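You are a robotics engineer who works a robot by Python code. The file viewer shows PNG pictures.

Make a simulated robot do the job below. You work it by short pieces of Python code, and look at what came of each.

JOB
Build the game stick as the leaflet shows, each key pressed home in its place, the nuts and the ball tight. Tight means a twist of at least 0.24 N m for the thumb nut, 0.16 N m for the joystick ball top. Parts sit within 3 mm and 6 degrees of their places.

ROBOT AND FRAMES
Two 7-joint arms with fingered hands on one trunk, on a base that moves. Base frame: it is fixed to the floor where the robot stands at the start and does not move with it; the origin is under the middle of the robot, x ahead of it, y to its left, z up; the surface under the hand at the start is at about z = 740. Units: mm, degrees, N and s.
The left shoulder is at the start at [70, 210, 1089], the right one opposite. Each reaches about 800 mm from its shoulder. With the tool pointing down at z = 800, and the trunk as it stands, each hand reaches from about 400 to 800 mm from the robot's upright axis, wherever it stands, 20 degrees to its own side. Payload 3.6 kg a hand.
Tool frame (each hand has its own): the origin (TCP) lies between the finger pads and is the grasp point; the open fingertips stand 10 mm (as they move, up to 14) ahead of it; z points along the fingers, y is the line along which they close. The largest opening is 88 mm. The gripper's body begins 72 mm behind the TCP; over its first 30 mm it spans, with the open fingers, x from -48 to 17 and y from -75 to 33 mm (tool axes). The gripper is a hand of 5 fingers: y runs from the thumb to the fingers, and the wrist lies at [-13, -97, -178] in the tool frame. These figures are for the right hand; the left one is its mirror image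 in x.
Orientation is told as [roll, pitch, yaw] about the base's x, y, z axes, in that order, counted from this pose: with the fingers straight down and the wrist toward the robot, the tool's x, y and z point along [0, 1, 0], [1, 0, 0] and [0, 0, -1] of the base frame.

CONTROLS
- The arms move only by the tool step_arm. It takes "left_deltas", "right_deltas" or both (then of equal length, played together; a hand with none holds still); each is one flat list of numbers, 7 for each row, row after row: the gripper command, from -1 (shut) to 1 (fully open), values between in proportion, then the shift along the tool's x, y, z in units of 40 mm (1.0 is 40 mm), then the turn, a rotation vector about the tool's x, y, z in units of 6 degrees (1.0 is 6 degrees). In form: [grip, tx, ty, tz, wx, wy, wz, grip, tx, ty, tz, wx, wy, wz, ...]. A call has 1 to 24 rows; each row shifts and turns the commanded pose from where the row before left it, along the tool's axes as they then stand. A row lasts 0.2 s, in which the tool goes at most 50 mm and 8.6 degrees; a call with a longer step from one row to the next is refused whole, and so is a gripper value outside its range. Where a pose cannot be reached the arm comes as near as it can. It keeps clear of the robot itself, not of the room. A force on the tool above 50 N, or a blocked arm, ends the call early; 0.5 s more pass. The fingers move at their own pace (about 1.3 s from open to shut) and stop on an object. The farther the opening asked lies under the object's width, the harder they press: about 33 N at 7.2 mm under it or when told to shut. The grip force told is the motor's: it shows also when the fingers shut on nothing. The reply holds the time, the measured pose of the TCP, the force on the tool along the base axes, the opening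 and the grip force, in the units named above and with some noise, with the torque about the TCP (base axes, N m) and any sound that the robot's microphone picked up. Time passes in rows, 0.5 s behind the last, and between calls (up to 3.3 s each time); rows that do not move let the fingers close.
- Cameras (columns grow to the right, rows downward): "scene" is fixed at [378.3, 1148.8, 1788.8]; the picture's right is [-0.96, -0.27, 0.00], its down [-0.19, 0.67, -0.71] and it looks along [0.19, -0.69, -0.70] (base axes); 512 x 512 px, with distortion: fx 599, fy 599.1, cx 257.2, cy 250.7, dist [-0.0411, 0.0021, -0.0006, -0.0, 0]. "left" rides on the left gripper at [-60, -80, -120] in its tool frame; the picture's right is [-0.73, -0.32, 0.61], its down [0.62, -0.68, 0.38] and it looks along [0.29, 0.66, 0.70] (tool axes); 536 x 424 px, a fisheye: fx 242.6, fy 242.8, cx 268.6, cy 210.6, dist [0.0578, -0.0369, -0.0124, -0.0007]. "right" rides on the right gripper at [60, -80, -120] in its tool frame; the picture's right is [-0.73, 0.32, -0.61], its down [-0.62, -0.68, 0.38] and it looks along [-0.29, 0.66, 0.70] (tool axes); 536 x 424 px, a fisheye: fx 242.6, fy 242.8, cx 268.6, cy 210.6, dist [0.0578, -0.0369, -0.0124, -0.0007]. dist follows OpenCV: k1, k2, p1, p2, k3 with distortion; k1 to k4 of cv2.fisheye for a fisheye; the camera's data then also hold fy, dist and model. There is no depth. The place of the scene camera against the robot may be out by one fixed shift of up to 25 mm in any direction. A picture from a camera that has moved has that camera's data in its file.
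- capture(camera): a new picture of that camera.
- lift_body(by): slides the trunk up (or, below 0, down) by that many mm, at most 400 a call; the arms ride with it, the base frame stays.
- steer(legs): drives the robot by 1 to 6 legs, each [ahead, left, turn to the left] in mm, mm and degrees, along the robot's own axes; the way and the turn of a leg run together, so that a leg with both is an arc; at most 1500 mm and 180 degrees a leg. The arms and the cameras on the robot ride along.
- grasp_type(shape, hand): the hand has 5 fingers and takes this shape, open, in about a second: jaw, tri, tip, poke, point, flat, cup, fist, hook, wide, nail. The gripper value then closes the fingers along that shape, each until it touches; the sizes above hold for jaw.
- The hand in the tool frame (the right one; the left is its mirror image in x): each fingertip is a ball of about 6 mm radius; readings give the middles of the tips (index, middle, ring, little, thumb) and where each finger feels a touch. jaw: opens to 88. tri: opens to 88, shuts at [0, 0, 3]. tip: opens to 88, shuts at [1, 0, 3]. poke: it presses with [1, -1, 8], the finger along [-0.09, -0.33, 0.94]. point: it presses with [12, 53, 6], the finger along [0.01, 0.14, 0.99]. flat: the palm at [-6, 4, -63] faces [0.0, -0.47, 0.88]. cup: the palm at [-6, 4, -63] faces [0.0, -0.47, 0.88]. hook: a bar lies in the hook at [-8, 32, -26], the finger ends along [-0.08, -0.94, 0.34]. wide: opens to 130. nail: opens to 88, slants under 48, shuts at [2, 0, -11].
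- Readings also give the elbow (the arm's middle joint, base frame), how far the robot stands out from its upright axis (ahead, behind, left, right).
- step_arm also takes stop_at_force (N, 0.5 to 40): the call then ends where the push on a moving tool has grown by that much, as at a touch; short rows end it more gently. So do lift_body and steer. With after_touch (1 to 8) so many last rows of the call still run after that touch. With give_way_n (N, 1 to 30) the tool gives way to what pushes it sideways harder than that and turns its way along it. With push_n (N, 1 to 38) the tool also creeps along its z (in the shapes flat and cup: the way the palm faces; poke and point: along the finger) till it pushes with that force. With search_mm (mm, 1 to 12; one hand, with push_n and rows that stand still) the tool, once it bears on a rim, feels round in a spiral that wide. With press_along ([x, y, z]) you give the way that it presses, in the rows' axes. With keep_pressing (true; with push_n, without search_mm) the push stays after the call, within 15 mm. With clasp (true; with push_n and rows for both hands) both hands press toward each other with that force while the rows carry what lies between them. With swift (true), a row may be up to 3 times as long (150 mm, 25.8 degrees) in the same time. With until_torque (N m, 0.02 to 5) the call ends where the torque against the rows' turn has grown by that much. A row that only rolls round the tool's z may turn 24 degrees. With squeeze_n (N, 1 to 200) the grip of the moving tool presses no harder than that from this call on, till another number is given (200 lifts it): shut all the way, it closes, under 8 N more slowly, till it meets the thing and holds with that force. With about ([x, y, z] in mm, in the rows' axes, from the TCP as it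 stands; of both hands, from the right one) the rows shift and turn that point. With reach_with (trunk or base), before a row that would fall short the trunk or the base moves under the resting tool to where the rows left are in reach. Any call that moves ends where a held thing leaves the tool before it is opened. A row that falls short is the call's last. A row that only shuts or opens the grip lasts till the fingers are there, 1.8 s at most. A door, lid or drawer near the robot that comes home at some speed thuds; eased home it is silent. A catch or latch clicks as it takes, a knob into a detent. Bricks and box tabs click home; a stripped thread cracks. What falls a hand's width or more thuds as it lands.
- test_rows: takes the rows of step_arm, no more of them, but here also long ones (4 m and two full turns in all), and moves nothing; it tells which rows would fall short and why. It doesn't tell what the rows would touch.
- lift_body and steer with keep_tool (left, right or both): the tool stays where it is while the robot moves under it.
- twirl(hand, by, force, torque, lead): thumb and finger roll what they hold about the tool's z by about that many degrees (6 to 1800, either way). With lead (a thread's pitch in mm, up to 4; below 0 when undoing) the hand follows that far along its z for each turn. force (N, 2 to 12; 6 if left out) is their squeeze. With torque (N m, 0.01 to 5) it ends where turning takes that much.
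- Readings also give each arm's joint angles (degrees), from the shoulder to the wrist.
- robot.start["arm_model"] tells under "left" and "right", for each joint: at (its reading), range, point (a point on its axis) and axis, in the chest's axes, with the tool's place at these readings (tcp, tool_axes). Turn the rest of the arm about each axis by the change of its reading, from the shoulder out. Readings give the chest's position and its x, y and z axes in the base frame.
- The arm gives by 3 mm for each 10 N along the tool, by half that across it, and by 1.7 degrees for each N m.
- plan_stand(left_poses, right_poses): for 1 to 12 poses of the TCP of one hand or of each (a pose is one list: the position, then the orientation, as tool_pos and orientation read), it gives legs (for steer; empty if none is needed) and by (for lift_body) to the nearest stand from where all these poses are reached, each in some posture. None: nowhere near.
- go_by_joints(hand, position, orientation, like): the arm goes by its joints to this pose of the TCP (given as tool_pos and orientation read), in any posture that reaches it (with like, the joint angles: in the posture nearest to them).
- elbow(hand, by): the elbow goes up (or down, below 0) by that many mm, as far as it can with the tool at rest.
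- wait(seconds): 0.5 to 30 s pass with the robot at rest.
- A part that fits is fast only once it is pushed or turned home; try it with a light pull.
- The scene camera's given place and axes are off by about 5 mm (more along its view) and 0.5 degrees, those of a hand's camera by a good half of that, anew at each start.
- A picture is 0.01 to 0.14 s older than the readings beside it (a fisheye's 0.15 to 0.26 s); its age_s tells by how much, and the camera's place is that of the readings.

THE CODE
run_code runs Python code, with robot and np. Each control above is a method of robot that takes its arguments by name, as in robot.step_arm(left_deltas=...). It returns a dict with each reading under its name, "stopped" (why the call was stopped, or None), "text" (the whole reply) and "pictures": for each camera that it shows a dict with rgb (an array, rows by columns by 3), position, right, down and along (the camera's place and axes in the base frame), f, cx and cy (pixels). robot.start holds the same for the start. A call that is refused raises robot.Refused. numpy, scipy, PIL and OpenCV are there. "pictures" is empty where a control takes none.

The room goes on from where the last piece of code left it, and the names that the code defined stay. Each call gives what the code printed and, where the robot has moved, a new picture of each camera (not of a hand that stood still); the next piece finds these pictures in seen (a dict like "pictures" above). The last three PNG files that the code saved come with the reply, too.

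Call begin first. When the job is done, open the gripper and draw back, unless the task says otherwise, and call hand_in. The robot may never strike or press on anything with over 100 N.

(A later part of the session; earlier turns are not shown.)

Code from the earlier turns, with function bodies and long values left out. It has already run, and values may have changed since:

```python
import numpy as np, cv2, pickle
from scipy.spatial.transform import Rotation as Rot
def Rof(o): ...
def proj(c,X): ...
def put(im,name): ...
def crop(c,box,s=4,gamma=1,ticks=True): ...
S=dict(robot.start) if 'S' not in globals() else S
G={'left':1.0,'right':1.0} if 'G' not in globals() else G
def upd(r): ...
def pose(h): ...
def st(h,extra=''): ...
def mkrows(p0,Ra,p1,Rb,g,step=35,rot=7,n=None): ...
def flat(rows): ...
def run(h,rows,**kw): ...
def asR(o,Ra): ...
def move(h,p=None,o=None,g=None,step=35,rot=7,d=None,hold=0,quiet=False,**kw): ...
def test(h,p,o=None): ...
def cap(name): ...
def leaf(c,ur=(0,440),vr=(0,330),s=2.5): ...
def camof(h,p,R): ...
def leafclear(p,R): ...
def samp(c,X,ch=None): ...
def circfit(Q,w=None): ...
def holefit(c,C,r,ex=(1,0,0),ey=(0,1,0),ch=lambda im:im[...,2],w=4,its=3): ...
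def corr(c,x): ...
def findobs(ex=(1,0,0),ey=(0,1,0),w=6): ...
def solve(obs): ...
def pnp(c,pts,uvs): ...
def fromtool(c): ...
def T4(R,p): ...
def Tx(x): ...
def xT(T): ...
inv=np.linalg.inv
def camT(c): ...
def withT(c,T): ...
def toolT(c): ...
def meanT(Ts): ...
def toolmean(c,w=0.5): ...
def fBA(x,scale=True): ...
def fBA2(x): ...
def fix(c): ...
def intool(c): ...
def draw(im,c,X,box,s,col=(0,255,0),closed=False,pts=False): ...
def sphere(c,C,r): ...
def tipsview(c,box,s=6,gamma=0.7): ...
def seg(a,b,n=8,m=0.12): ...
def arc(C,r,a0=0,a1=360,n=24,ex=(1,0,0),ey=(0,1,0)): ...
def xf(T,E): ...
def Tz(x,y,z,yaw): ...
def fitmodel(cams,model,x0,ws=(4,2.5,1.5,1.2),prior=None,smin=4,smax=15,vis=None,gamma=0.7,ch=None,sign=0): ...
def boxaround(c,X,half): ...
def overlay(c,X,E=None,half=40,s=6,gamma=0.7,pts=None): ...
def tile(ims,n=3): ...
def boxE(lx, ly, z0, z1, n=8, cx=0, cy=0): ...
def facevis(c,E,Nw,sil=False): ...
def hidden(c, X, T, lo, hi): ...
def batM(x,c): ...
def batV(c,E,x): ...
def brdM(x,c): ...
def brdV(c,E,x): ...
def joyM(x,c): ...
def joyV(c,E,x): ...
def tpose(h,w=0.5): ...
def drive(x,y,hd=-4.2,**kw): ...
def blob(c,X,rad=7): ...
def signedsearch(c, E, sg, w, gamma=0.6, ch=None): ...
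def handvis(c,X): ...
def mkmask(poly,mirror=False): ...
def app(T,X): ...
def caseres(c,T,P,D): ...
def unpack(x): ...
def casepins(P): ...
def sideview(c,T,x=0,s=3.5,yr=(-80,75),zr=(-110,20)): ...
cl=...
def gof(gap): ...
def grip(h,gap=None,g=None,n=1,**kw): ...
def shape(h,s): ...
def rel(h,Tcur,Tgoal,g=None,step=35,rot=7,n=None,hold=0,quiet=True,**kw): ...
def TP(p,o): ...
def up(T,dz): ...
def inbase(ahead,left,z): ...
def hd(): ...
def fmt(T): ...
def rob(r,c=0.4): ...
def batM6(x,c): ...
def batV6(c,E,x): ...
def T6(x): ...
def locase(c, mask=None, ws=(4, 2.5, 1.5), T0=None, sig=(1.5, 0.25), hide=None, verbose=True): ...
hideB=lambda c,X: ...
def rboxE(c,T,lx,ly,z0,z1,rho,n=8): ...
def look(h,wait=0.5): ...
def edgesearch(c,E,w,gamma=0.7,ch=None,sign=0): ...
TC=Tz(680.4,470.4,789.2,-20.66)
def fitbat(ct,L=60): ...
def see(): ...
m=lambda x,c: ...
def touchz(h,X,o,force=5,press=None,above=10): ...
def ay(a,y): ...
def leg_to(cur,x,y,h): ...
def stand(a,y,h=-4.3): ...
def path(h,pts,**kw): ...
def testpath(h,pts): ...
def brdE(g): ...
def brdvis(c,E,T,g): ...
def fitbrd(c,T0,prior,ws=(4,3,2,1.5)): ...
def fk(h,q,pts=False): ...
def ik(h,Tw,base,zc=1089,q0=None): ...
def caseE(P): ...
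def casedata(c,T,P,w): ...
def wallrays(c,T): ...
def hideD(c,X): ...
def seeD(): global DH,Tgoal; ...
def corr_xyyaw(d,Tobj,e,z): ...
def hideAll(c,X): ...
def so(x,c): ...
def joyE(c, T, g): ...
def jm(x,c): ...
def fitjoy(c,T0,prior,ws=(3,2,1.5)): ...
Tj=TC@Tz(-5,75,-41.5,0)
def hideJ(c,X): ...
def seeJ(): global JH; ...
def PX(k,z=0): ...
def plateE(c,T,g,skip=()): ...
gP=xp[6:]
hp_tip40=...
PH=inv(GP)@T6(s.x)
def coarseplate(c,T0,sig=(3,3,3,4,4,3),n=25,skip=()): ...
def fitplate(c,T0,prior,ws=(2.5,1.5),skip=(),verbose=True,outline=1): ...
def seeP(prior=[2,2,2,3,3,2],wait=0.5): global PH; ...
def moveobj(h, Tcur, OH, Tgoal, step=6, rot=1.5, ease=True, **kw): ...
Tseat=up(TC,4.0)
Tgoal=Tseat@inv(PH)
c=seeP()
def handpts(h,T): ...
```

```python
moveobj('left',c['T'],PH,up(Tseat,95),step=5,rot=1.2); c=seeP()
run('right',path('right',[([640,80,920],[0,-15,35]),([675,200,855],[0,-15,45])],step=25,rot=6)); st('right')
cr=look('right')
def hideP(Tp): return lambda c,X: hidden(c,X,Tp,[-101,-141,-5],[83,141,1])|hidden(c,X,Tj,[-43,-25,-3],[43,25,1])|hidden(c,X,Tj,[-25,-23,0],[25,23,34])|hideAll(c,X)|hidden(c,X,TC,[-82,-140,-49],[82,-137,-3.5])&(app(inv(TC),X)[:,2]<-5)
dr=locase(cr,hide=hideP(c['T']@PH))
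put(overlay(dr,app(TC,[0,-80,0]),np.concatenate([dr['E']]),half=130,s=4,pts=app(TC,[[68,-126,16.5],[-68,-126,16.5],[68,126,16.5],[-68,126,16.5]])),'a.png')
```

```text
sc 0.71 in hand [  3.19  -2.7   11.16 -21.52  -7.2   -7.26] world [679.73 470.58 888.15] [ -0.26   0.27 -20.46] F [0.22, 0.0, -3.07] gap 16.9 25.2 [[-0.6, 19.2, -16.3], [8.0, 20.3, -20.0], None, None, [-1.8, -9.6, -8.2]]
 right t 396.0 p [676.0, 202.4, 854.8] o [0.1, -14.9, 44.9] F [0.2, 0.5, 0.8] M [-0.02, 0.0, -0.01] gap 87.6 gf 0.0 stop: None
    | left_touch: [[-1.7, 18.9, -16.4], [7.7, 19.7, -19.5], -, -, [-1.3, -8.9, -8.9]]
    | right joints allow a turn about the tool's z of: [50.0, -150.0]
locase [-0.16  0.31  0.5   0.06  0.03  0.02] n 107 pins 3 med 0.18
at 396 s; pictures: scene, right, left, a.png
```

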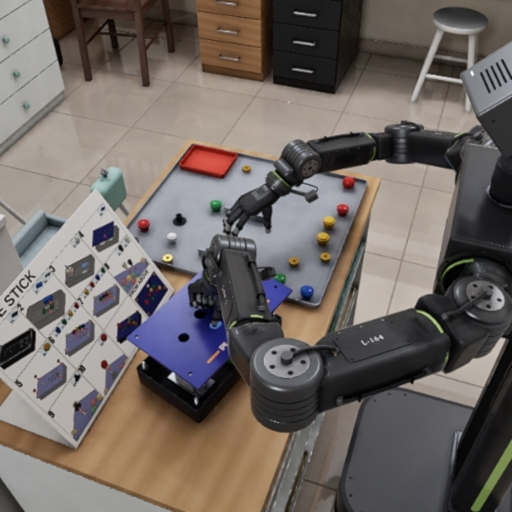

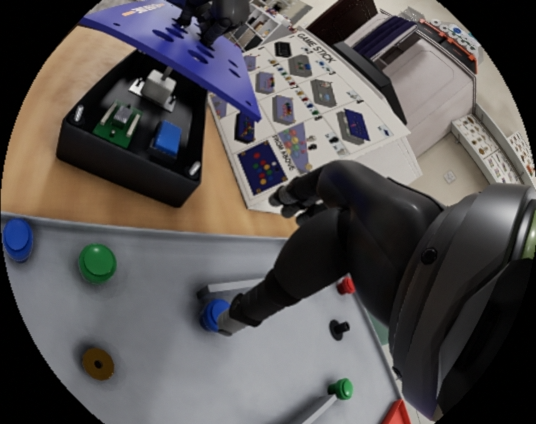

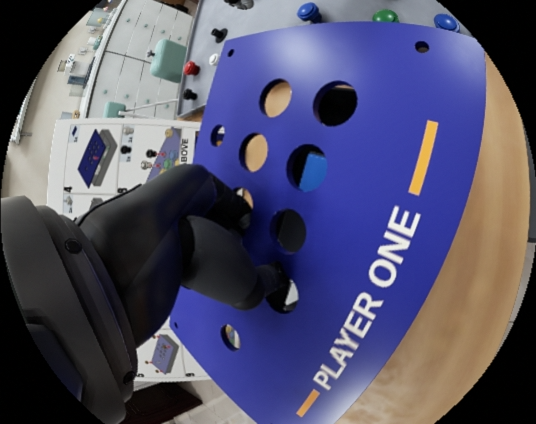

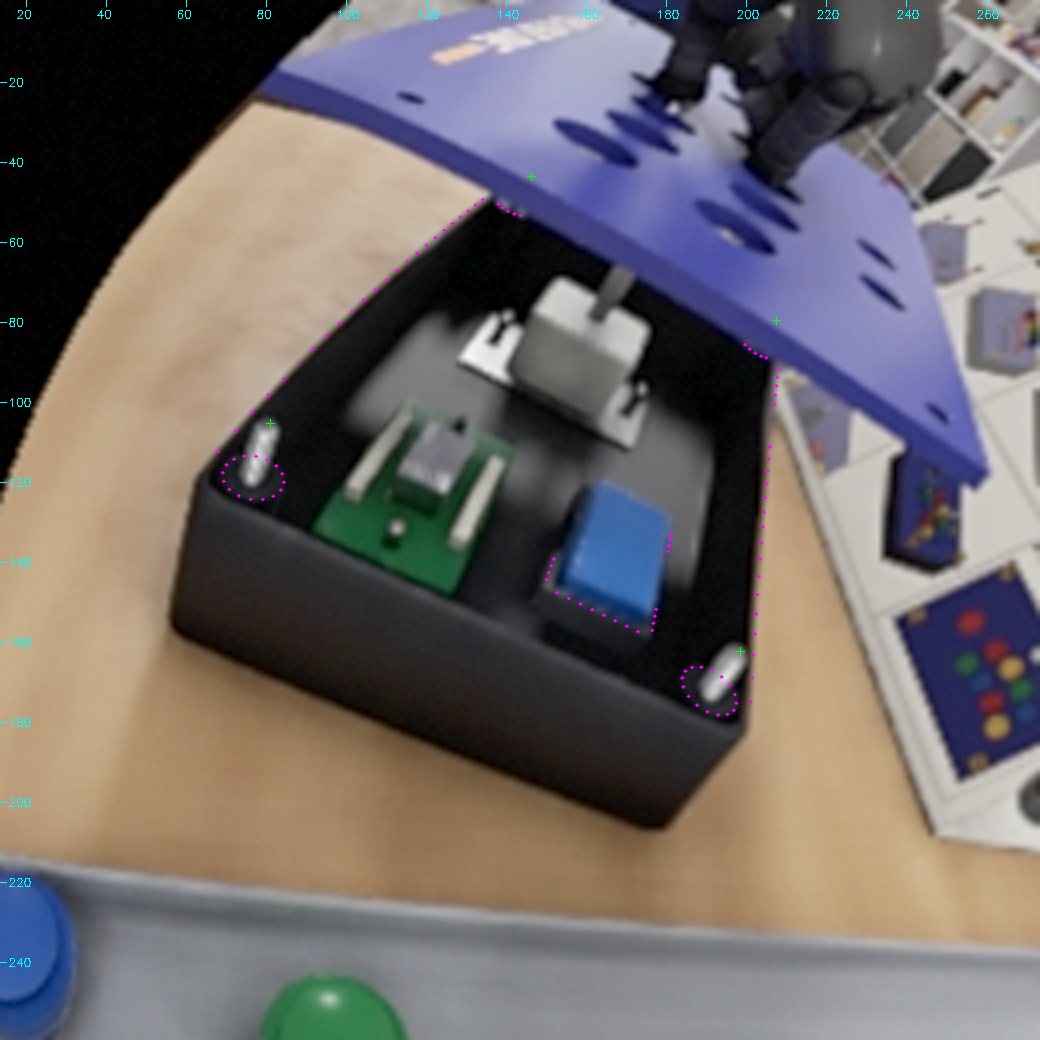

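```python
ref=dr
def shift_of(c):
    out=[]
    for b in ((50,150,190,215),(60,230,130,300),(70,335,125,395),(245,150,275,190)):
        a=ref['rgb'][b[1]:b[3],b[0]:b[2]].mean(2).astype(np.float32); bb=c['rgb'][b[1]:b[3],b[0]:b[2]].mean(2).astype(np.float32)
        try: _,W=cv2.findTransformECC(a,bb,np.eye(2,3,dtype=np.float32),cv2.MOTION_TRANSLATION); out.append(W[:,2])
        except Exception: out.append([np.nan]*2)
    return np.array(out).ravel()
studs=np.array([[68,-126,0],[-68,-126,0],[68,126,0],[-68,126,0.]])
def exyz(T):
    return np.r_[T[:3,3],Rot.from_matrix(T[:3,:3]).as_euler('xyz',degrees=True)]
def both():
    global cr,cl,TPr
    cl=seeP(); cr=look('right',0); print('shift',shift_of(cr))
    cr=withT(cr,camT(ref)); TPl_=cl['T']@PH
    TPr=fitplate(cr,TPl_,[2,2,1.5,.3,.3,.4],ws=(3,2,1.5),skip=('b1','t2','t1','J','s1','cBL','cFL'))
    print('left ',exyz(inv(Tseat)@TPl_)); print('right',exyz(inv(Tseat)@TPr))
    E,v=plateE(cr,TPr,gP)
    put(overlay(cr,app(TC,[0,-80,20]),E[v>0],half=110,s=5,pts=app(TC,studs+[0,0,16.5])),'a.png')
moveobj('left',c['T'],PH,up(Tseat,48),step=4,rot=1); both()
moveobj('left',cl['T'],PH,up(Tseat,24),step=2.5,rot=1,stop_at_force=3); both()
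```

```text
sc 0.48 in hand [  2.88  -2.92  11.03 -24.12  -6.75  -8.09] world [680.56 469.81 841.49] [ -2.66   0.39 -21.06] F [-0.35, 0.27, -3.52] gap 16.0 25.0 [[-3.0, 19.0, -16.0], [7.1, 19.6, -20.1], None, None, [-3.0, -10.9, -7.9]]
shift [-0.44 -0.62 -0.39 -0.64 -0.43 -0.46 -0.11 -0.39]
plate [-0.06  0.27  0.76  0.14  0.02 -0.29] 212 0.22
left  [ 0.36 -0.49 48.29 -2.66  0.39 -0.4 ]
right [ 0.3  -0.19 49.04 -2.52  0.39 -0.68]
sc 0.51 in hand [  2.68  -3.11  11.01 -25.33  -6.67  -6.75] world [680.51 470.39 816.94] [ -1.16  -0.63 -19.6 ] F [-0.09, 0.09, -2.84] gap 16.0 24.6 [[-2.9, 18.5, -15.9], [7.1, 20.4, -20.2], None, None, [-3.4, -11.0, -8.2]]
shift [-0.77 -0.43 -0.4  -0.67 -0.54 -0.38 -0.11 -0.42]
plate [-0.45 -0.39  0.29  0.05  0.04 -0.08] 204 0.25
left  [ 0.1   0.03 23.74 -1.16 -0.63  1.06]
right [-0.34 -0.37 24.04 -1.11 -0.59  0.98]
at 405 s; pictures: scene, left, a.png
```

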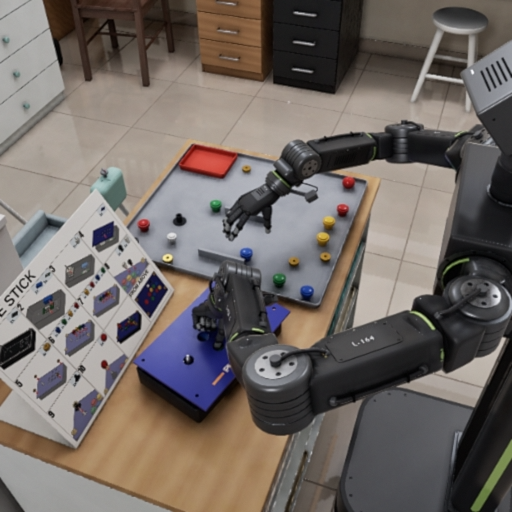

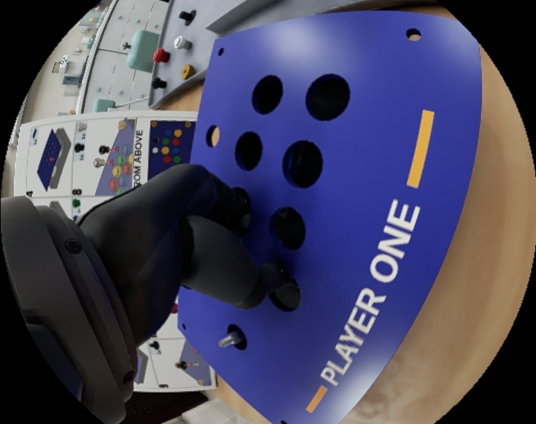

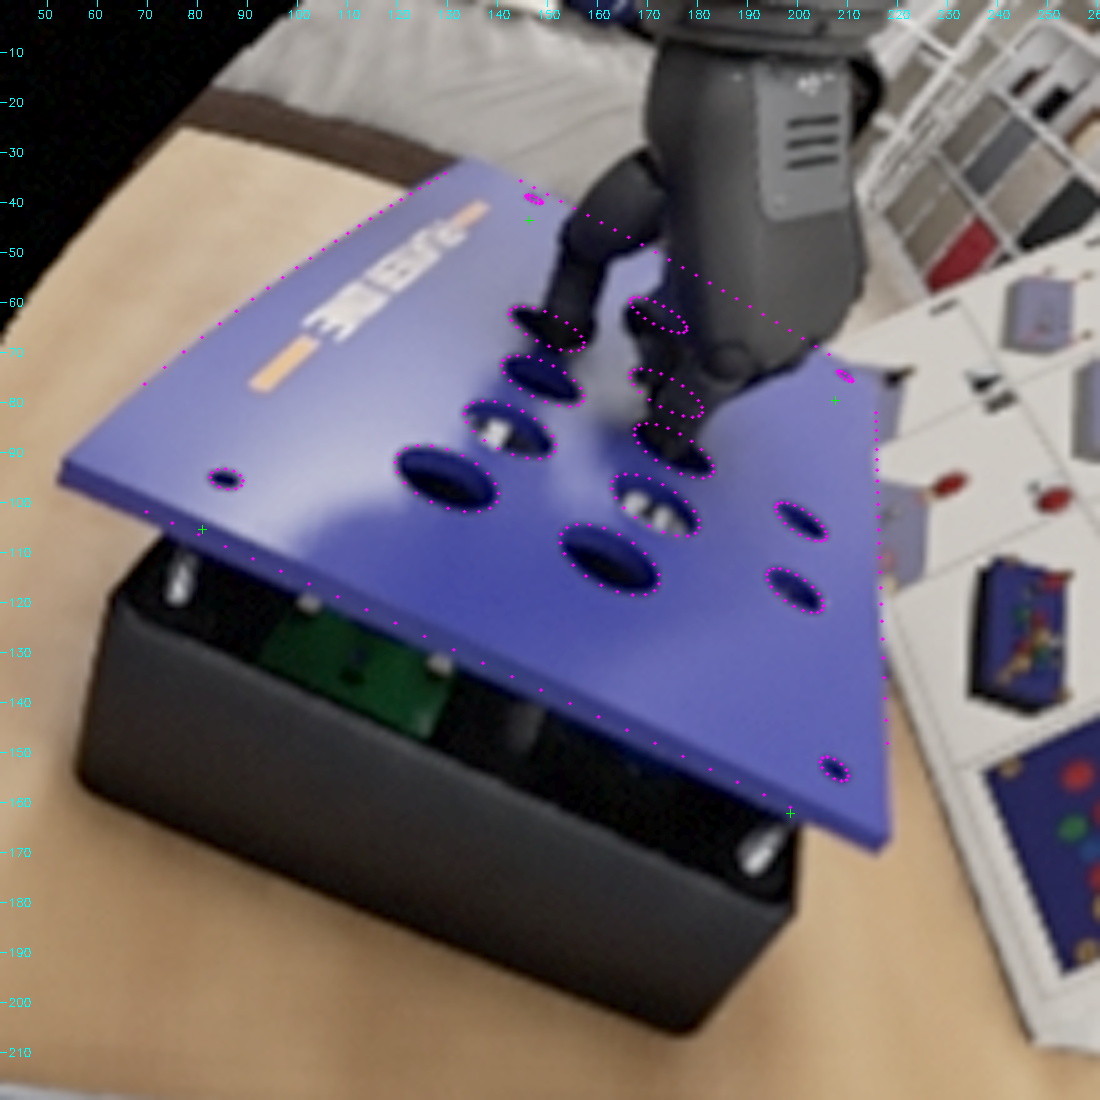

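```python
gP[3]=4.8; Tseat=up(TC,4.8)
def both():
    global cr,cl,TPr,TPm
    cl=seeP(); cr=look('right',0); sh=np.nanmedian(shift_of(cr).reshape(-1,2),0)
    cr=withT(cr,camT(ref)); cr['cx']+=sh[0]; cr['cy']+=sh[1]; TPl_=cl['T']@PH
    TPr=fitplate(cr,TPl_,[2,2,1.5,.3,.3,.4],ws=(3,2,1.5),skip=('b1','t2','t1','J','s1','cBL','cFL'),verbose=False)
    TPm=TPl_@Tx(xT(inv(TPl_)@TPr)*0.65)
    print('left ',exyz(inv(Tseat)@TPl_),'right',exyz(inv(Tseat)@TPr),sh); print('   holes',(app(inv(Tseat)@TPm,studs)-studs).ravel())
    E,v=plateE(cr,TPr,gP)
    put(overlay(cr,app(TC,[0,-80,20]),E[v>0],half=110,s=5,pts=app(TC,studs+[0,0,16.5])),'a.png')
    return exyz(inv(Tseat)@TPm)
e=both()
for i in range(4):
    moveobj('left',TPm@inv(PH),PH,up(Tseat,20.5),step=1.5,rot=0.4,stop_at_force=3); e=both()
    if np.abs(e[:2]).max()<0.45 and abs(e[5])<0.2 and np.abs(e[3:5]).max()<0.5: break
```

```text
sc 0.52 in hand [  2.68  -3.11  11.02 -25.3   -6.68  -6.75] world [680.51 470.44 817.01] [ -1.13  -0.64 -19.6 ] F [0.18, 0.27, -3.2] gap 16.0 24.7 [[-2.9, 19.3, -15.9], [6.7, 19.5, -20.3], None, None, [-2.7, -11.0, -8.2]]
left  [ 0.09  0.08 23.01 -1.13 -0.64  1.06] right [ 0.41 -0.99 23.3  -0.99 -0.8   0.92] [-0.47 -0.41]
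   holes [ 2.39  0.58 26.36  2.42 -1.73 24.6  -1.83  0.5  21.8  -1.79 -1.81 20.03]
sc 0.52 in hand [  2.8   -2.86  11.04 -24.94  -6.59  -7.4 ] world [680.46 471.89 813.83] [  0.19   0.56 -21.11] F [-0.19, 0.09, -2.84] gap 16.5 24.3 [[-1.7, 19.2, -16.1], [7.1, 20.1, -20.7], None, None, [-1.8, -10.6, -7.4]]
left  [-0.47  1.42 19.83  0.19  0.56 -0.45] right [-0.04  0.55 20.6   0.3   0.36 -0.57] [-0.44 -0.44]
   holes [-1.36  0.23 19.24 -1.35  1.48 20.26  0.97  0.22 20.39  0.98  1.47 21.42]
sc 0.52 in hand [  2.76  -2.85  11.05 -25.    -6.54  -7.42] world [680.55 470.63 814.74] [ -0.07   0.13 -20.55] F [0.13, -0.1, -3.11] gap 16.5 25.3 [[-2.0, 18.5, -16.0], [6.4, 19.9, -20.1], None, None, [-2.8, -11.0, -8.1]]
left  [ 0.06  0.27 20.74 -0.07  0.13  0.11] right [ 0.24 -0.95 20.75  0.24 -0.1  -0.19] [-0.48 -0.37]
   holes [-0.01 -0.62 20.48 -0.01 -0.43 20.44  0.36 -0.63 21.06  0.36 -0.43 21.02]
sc 0.6 in hand [  2.79  -2.86  11.06 -25.    -6.53  -7.44] world [680.58 470.67 814.75] [ -0.07   0.14 -20.56] F [0.35, 0.19, -3.29] gap 16.5 24.8 [[-2.1, 18.9, -16.8], [7.5, 20.3, -19.8], None, None, [-2.0, -11.7, -8.0]]
left  [ 0.07  0.32 20.75 -0.07  0.14  0.1 ] right [ 0.25 -1.04 20.76  0.24 -0.1  -0.18] [-0.48 -0.43]
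   holes [-0.   -0.66 20.49 -0.   -0.46 20.45  0.37 -0.66 21.06  0.37 -0.46 21.02]
sc 0.54 in hand [  2.76  -2.85  11.06 -24.99  -6.53  -7.42] world [680.32 471.79 813.89] [ -0.05   0.1  -20.6 ] F [-0.14, 0.28, -2.99] gap 16.4 24.8 [[-2.2, 18.7, -17.2], [7.2, 20.1, -20.7], None, None, [-2.7, -10.7, -8.2]]
left  [-0.57  1.27 19.89 -0.05  0.1   0.06] right [-0.13 -0.18 20.79  0.15 -0.04 -0.1 ] [-0.48 -0.45]
   holes [-0.37  0.28 20.29 -0.37  0.37 20.31 -0.19  0.28 20.64 -0.19  0.37 20.65]
at 412 s; pictures: scene, a.png
```

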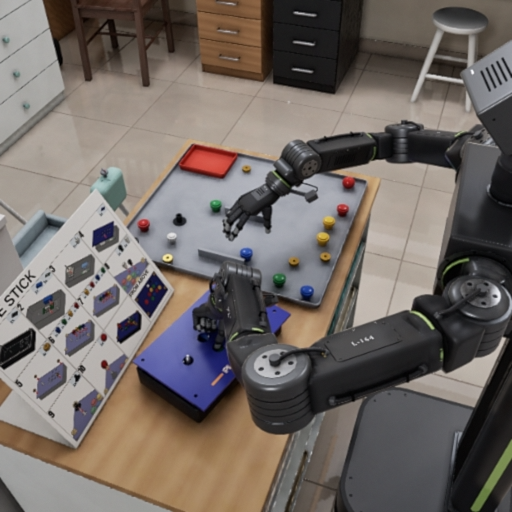

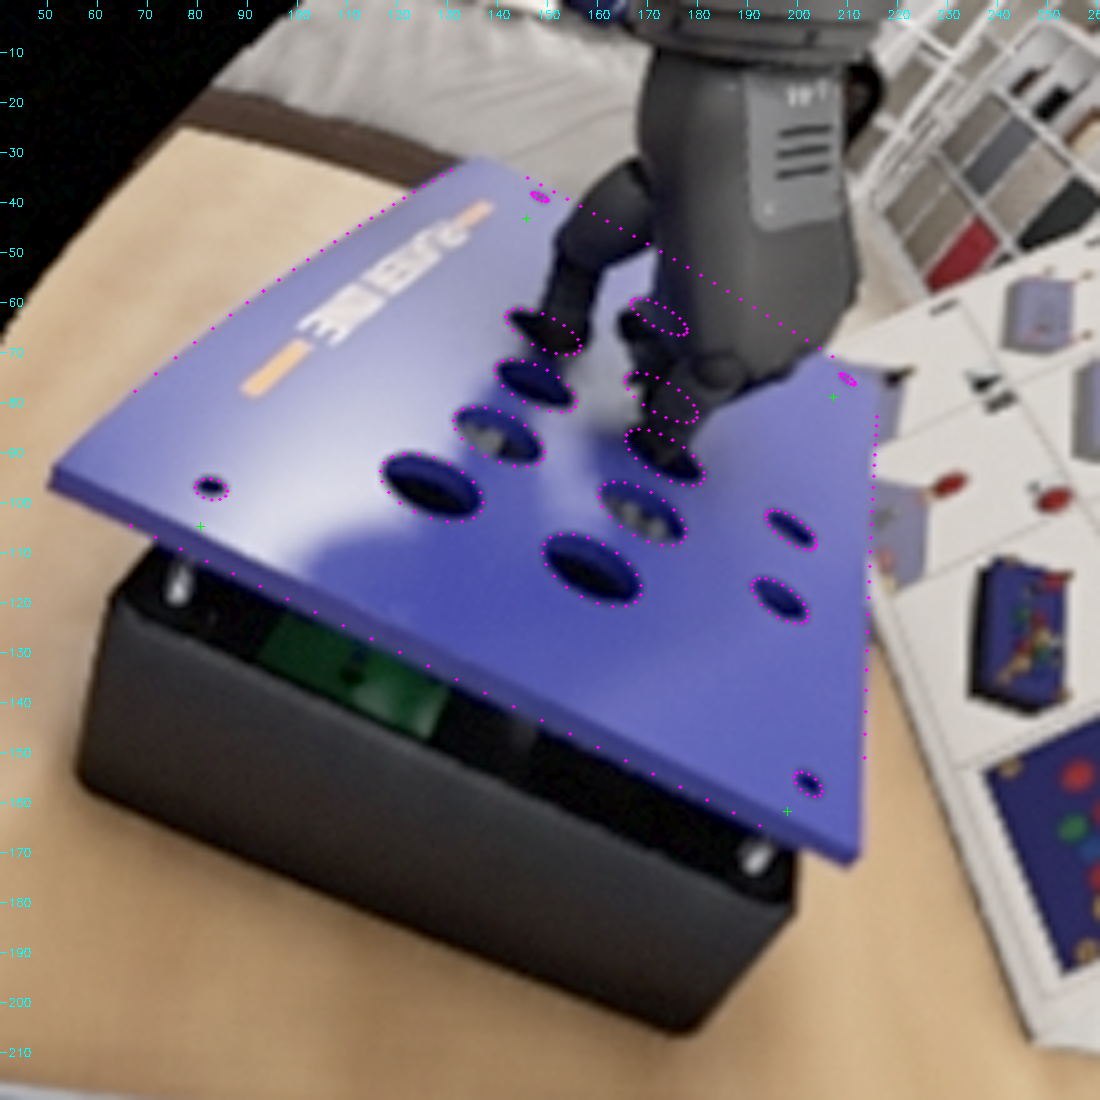

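```python
T0=TPm@inv(PH)
rel('left',T0,up(T0,-10),step=1,stop_at_force=3,quiet=False); e=both()
```

```text
left t 414.4 p [670.0, 480.2, 790.9] o [18.1, 18.7, -46.1] F [0.1, 0.7, -3.8] M [0.01, -0.01, -0.02] gap 16.2 gf 25.0 stop: None
    | left_touch: [[-1.9, 18.8, -16.6], [6.8, 20.8, -20.0], -, -, [-1.9, -10.5, -8.1]]
    | left joints allow a turn about the tool's z of: [90.0, -80.0]
sc 0.63 in hand [  2.85  -2.81  11.11 -24.76  -6.74  -7.28] world [680.   471.34 804.07] [  0.19  -0.03 -20.53] F [-0.04, -0.1, -2.89] gap 16.2 24.7 [[-2.2, 19.6, -16.0], [6.5, 20.2, -19.9], None, None, [-1.3, -11.5, -8.0]]
left  [-0.7   0.74 10.07  0.19 -0.03  0.13] right [-0.3   0.03 10.37  0.4  -0.06  0.07] [-0.51 -0.42]
   holes [-0.24  0.39  9.59 -0.24  0.17  9.48 -0.64  0.38 11.05 -0.64  0.17 10.93]
at 415 s; pictures: scene, left, a.png
```

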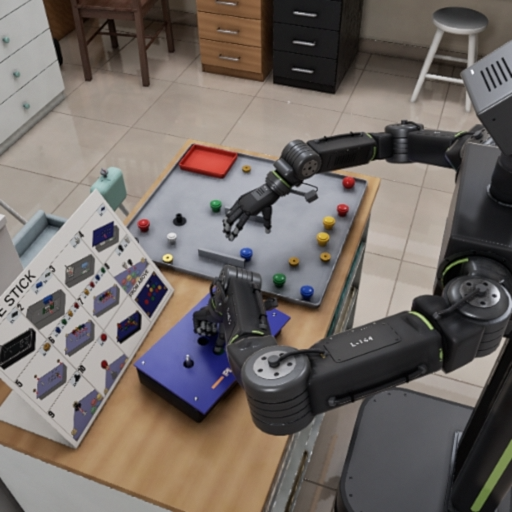

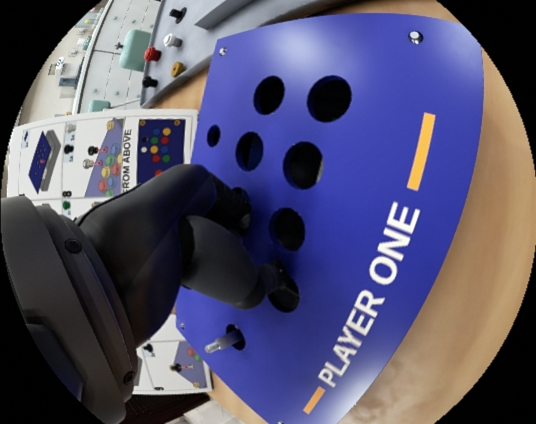

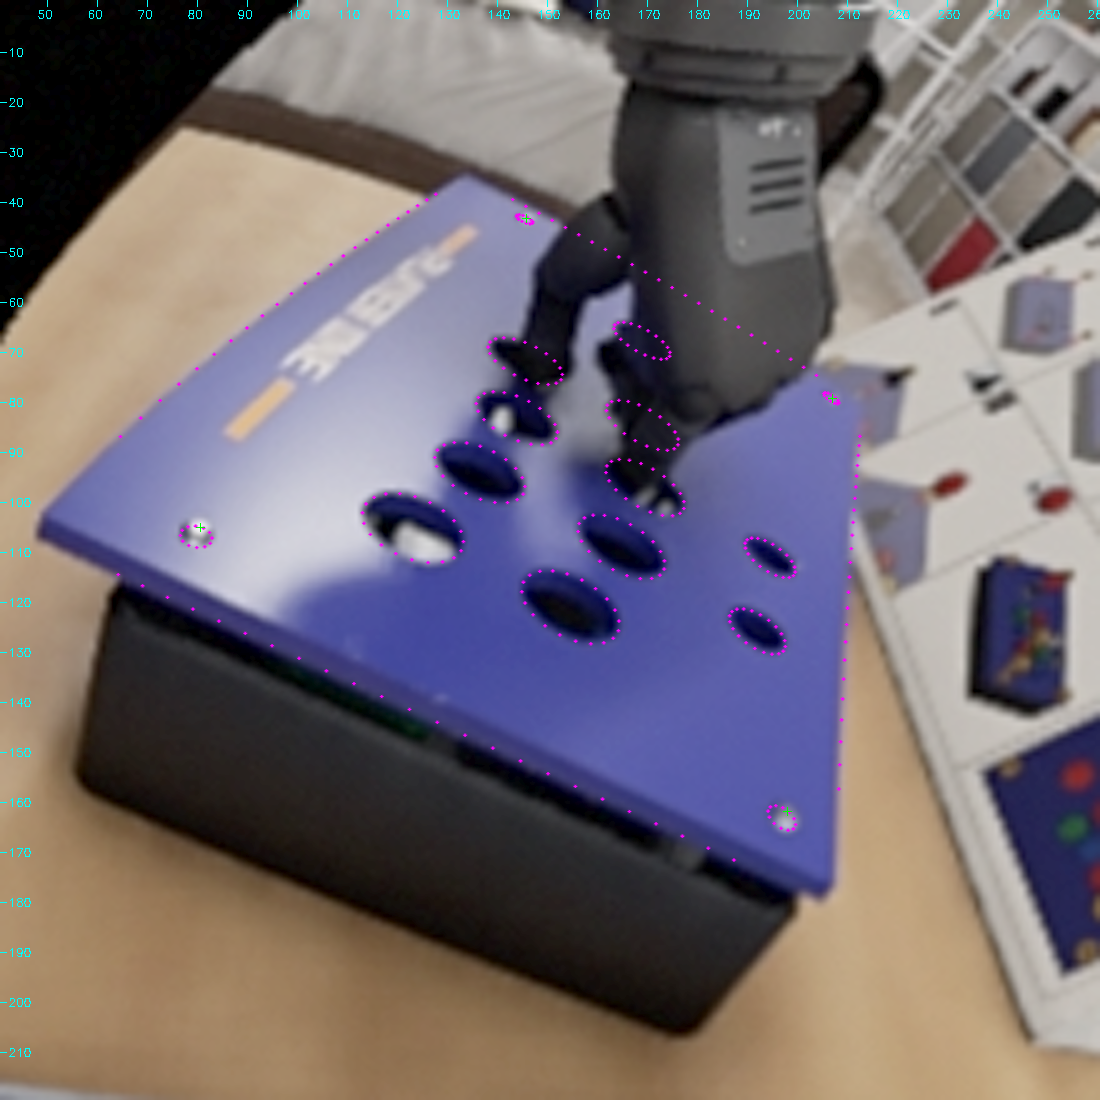

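```python
T0=TPm@inv(PH)
rel('left',T0,up(T0,-13),step=1,stop_at_force=4.5,quiet=False); e=both()
for k in ('b1','t2'):
    a=np.linspace(0,2*np.pi,72); ring=PX(k)+12*np.stack([np.cos(a),np.sin(a),0*a],1)
    for z in (0,-4.5):
        Q=app(PH,ring+[0,0,z]); print(k,z,'centre',Q.mean(0),'ymin',Q[Q[:,1].argmin()],'ymax',Q[Q[:,1].argmax()])
print(S['left_fingertips'])
```

```text
left t 418.1 p [670.4, 481.3, 781.6] o [18.1, 18.4, -46.1] F [0.5, 1.2, 0.1] M [-0.06, 0.01, 0.0] gap 16.5 gf 24.9 stop: stopped in row 13 (left hand): the force on the tool changed by as much as was asked; the commanded pose now lies on the row's line, as far along as the tool got
    | left_touch: [[-2.4, 19.8, -16.1], [7.0, 19.9, -20.0], -, -, [-1.6, -11.6, -9.0]]
    | left joints allow a turn about the tool's z of: [90.0, -80.0]
    | stopped in row 13 (left hand): the force on the tool changed by as much as was asked; the commanded pose now lies on the row's line, as far along as the tool got
sc 0.54 in hand [  2.85  -2.76  11.18 -24.9   -6.55  -7.26] world [680.36 472.8  795.06] [ -0.04   0.   -20.55] F [0.58, 0.15, -0.46] gap 16.7 25.6 [[-2.6, 18.8, -16.6], [7.2, 20.2, -20.6], None, None, [-2.0, -11.3, -7.9]]
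left  [-0.88  2.23  1.06 -0.04  0.    0.11] right [ 0.   -0.02  1.46  0.22 -0.1  -0.01] [-0.53 -0.31]
   holes [-0.24  0.8   1.11 -0.24  0.73  0.96 -0.37  0.8   1.68 -0.37  0.73  1.53]
b1 0 centre [  2.4  -24.44  -5.13] ymin [  1.56 -35.95  -1.34] ymax [  3.58 -13.21  -8.71]
b1 -4.5 centre [  1.07 -23.01  -1.07] ymin [  0.23 -34.52   2.72] ymax [  2.25 -11.77  -4.66]
t2 0 centre [ -1.97  30.96 -26.13] ymin [ -2.81  19.45 -22.34] ymax [ -0.79  42.19 -29.72]
t2 -4.5 centre [ -3.3   32.39 -22.08] ymin [ -4.14  20.88 -18.29] ymax [ -2.12  43.62 -25.66]
[[-2.3, 8.4, 0.8], [6.8, -2.6, -51.3], [21.3, -4.1, -54.6], [30.6, -3.9, -58.6], [-1.9, -9.0, 0.0]]
at 419 s; pictures: scene, left, a.png
```

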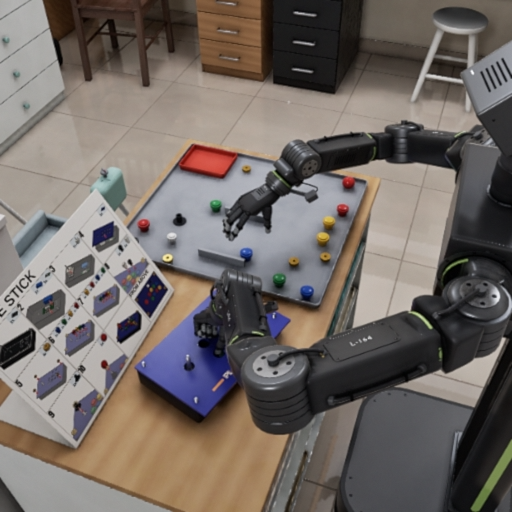

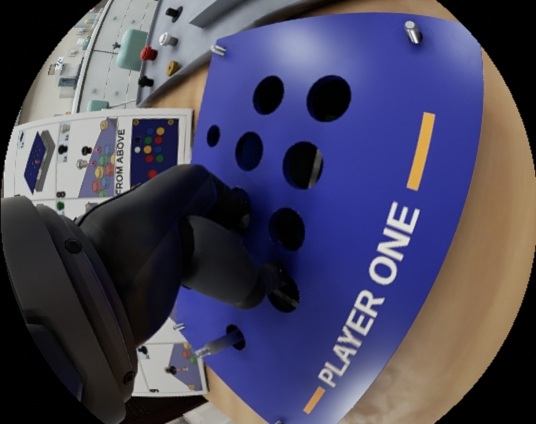

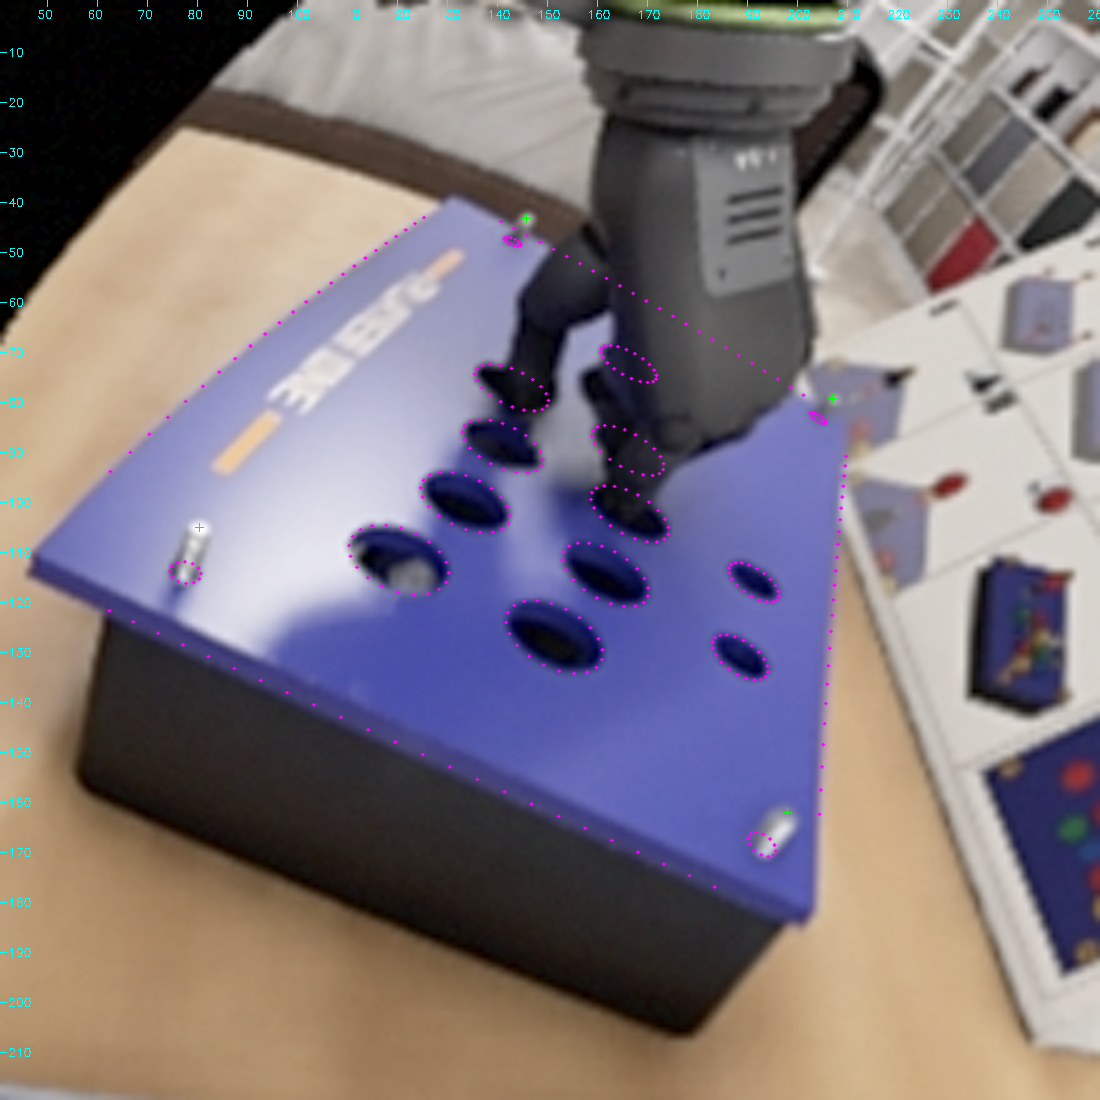

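```python
def trow(g,x=0,y=0,z=0,wx=0,wy=0,wz=0): return [g,x/40,y/40,z/40,wx/6,wy/6,wz/6]
run('left',[trow(gof(20),0,1,0),trow(gof(26),0.5,1.5,-1),trow(gof(26),0,0,-1),trow(gof(26)),trow(gof(26))]); st('left'); print(S['left_fingertips'])
if abs(np.array(S['left_contact_force'])).max()<5:
    run('left',[trow(gof(30),0,0,-2),trow(gof(34),0,0,-2),trow(gof(34),0,0,-2),trow(gof(34)),trow(gof(34))],stop_at_force=5); st('left')
c=look('left'); put(crop(c,(200,170,340,330),5,0.5),'a.png')
```

```text
left t 419.9 p [672.5, 478.3, 783.0] o [18.2, 18.5, -46.4] F [-0.8, 0.3, -0.9] M [0.02, -0.04, -0.05] gap 27.9 gf 0.1 stop: None
    | left_mean force: [-0.53, 0.17, -0.52]
    | left_touch: [[2.3, 22.5, -15.1], -, -, -, [-5.0, -15.4, -9.5]]
    | right_mean force: [0.03, 0.04, 0.31]
    | left joints allow a turn about the tool's z of: [90.0, -80.0]
[[-1.3, 13.5, 0.0], [6.8, -2.6, -51.3], [21.3, -4.1, -54.6], [30.6, -3.9, -58.6], [-2.0, -13.9, 0.1]]
 left t 421.1 p [672.6, 475.3, 788.3] o [18.2, 18.5, -46.3] F [0.7, -0.6, -0.6] M [-0.05, 0.03, 0.0] gap 34.5 gf 0.0 stop: None
    | left_mean force: [-0.15, 0.14, -0.09]
    | right_mean force: [0.05, 0.18, 0.45]
    | left joints allow a turn about the tool's z of: [90.0, -80.0]
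at 422 s; pictures: scene, left, a.png
```

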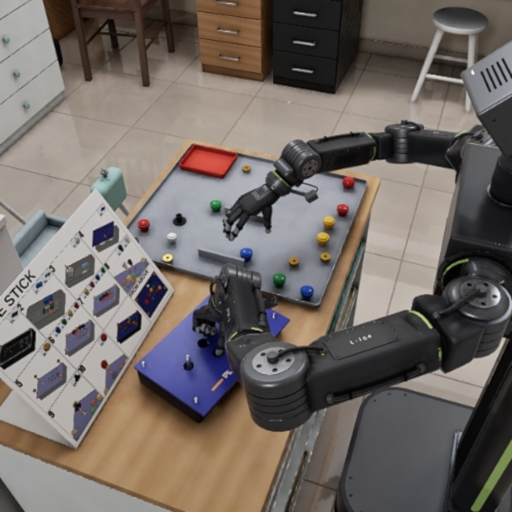

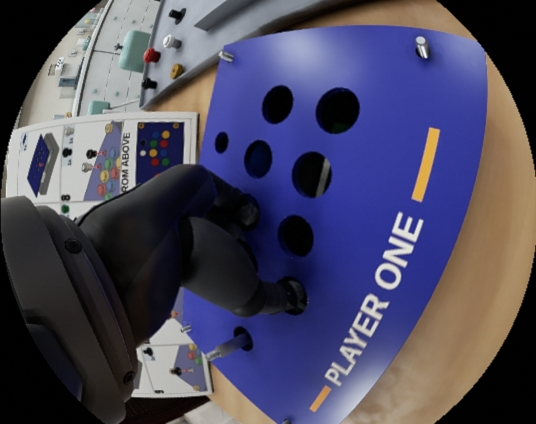

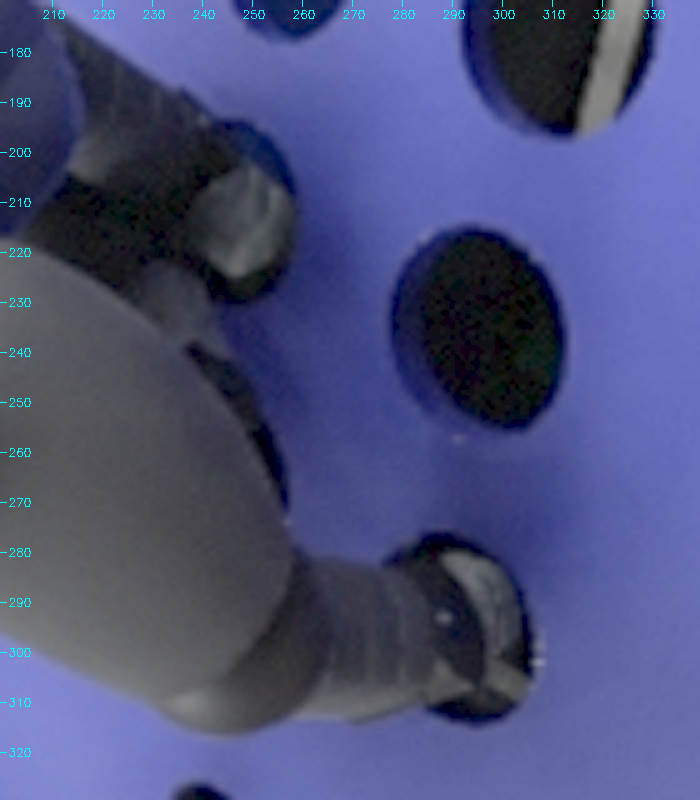

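```python
run('left',[trow(gof(39),0,0,-2)]*5,stop_at_force=2); st('left')
run('left',[trow(gof(39),0,0,-2.5)]*10,stop_at_force=2); st('left')
move('left',d=[0,0,60],step=20,quiet=True)
move('right',[620,60,960],[0,-15,20],quiet=True)
PV=[]
for p,o in (([720,500,880],[0,0,-21]),([740,560,890],[0,0,15]),([680,560,890],[0,0,-55]),([690,420,870],[0,0,-10])):
    move('left',p,o,quiet=True); c=look('left'); c['mask']=mkmask(hp_tip40); Tq=fitplate(c,Tseat,[2,2,2,.5,.5,1],ws=(3,2,1.5),skip=('J',)); c['TP']=Tq; PV.append(c)
put(tile([overlay(c,Tseat[:3,3],None,half=170,s=2.3,pts=app(TC,studs+[0,0,16.5])) for c in PV],2),'a.png')
```

```text
left t 423.1 p [672.0, 472.7, 797.3] o [18.1, 18.5, -46.3] F [-1.1, 0.3, -0.6] M [-0.01, 0.01, -0.02] gap 37.5 gf 0.0 stop: None
    | left_touch: [[4.0, 24.5, 1.1], -, -, -, -]
    | left joints allow a turn about the tool's z of: [90.0, -80.0]
 left t 425.7 p [671.5, 461.2, 819.8] o [18.2, 18.5, -46.3] F [-1.1, -0.1, -0.1] M [0.02, 0.03, -0.02] gap 38.4 gf 0.1 stop: None
    | left joints allow a turn about the tool's z of: [90.0, -80.0]
plate [ 0.6   0.12  0.94  0.02  0.16 -0.01] 297 0.3
plate [0.76 0.56 0.38 0.49 0.14 0.01] 214 0.29
plate [ 1.65  1.27  1.26  0.17  0.34 -0.14] 312 0.33
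plate [-0.41 -0.28  0.73 -0.16  0.37  0.09] 283 0.27
at 439 s; pictures: scene, right, left, a.png
```

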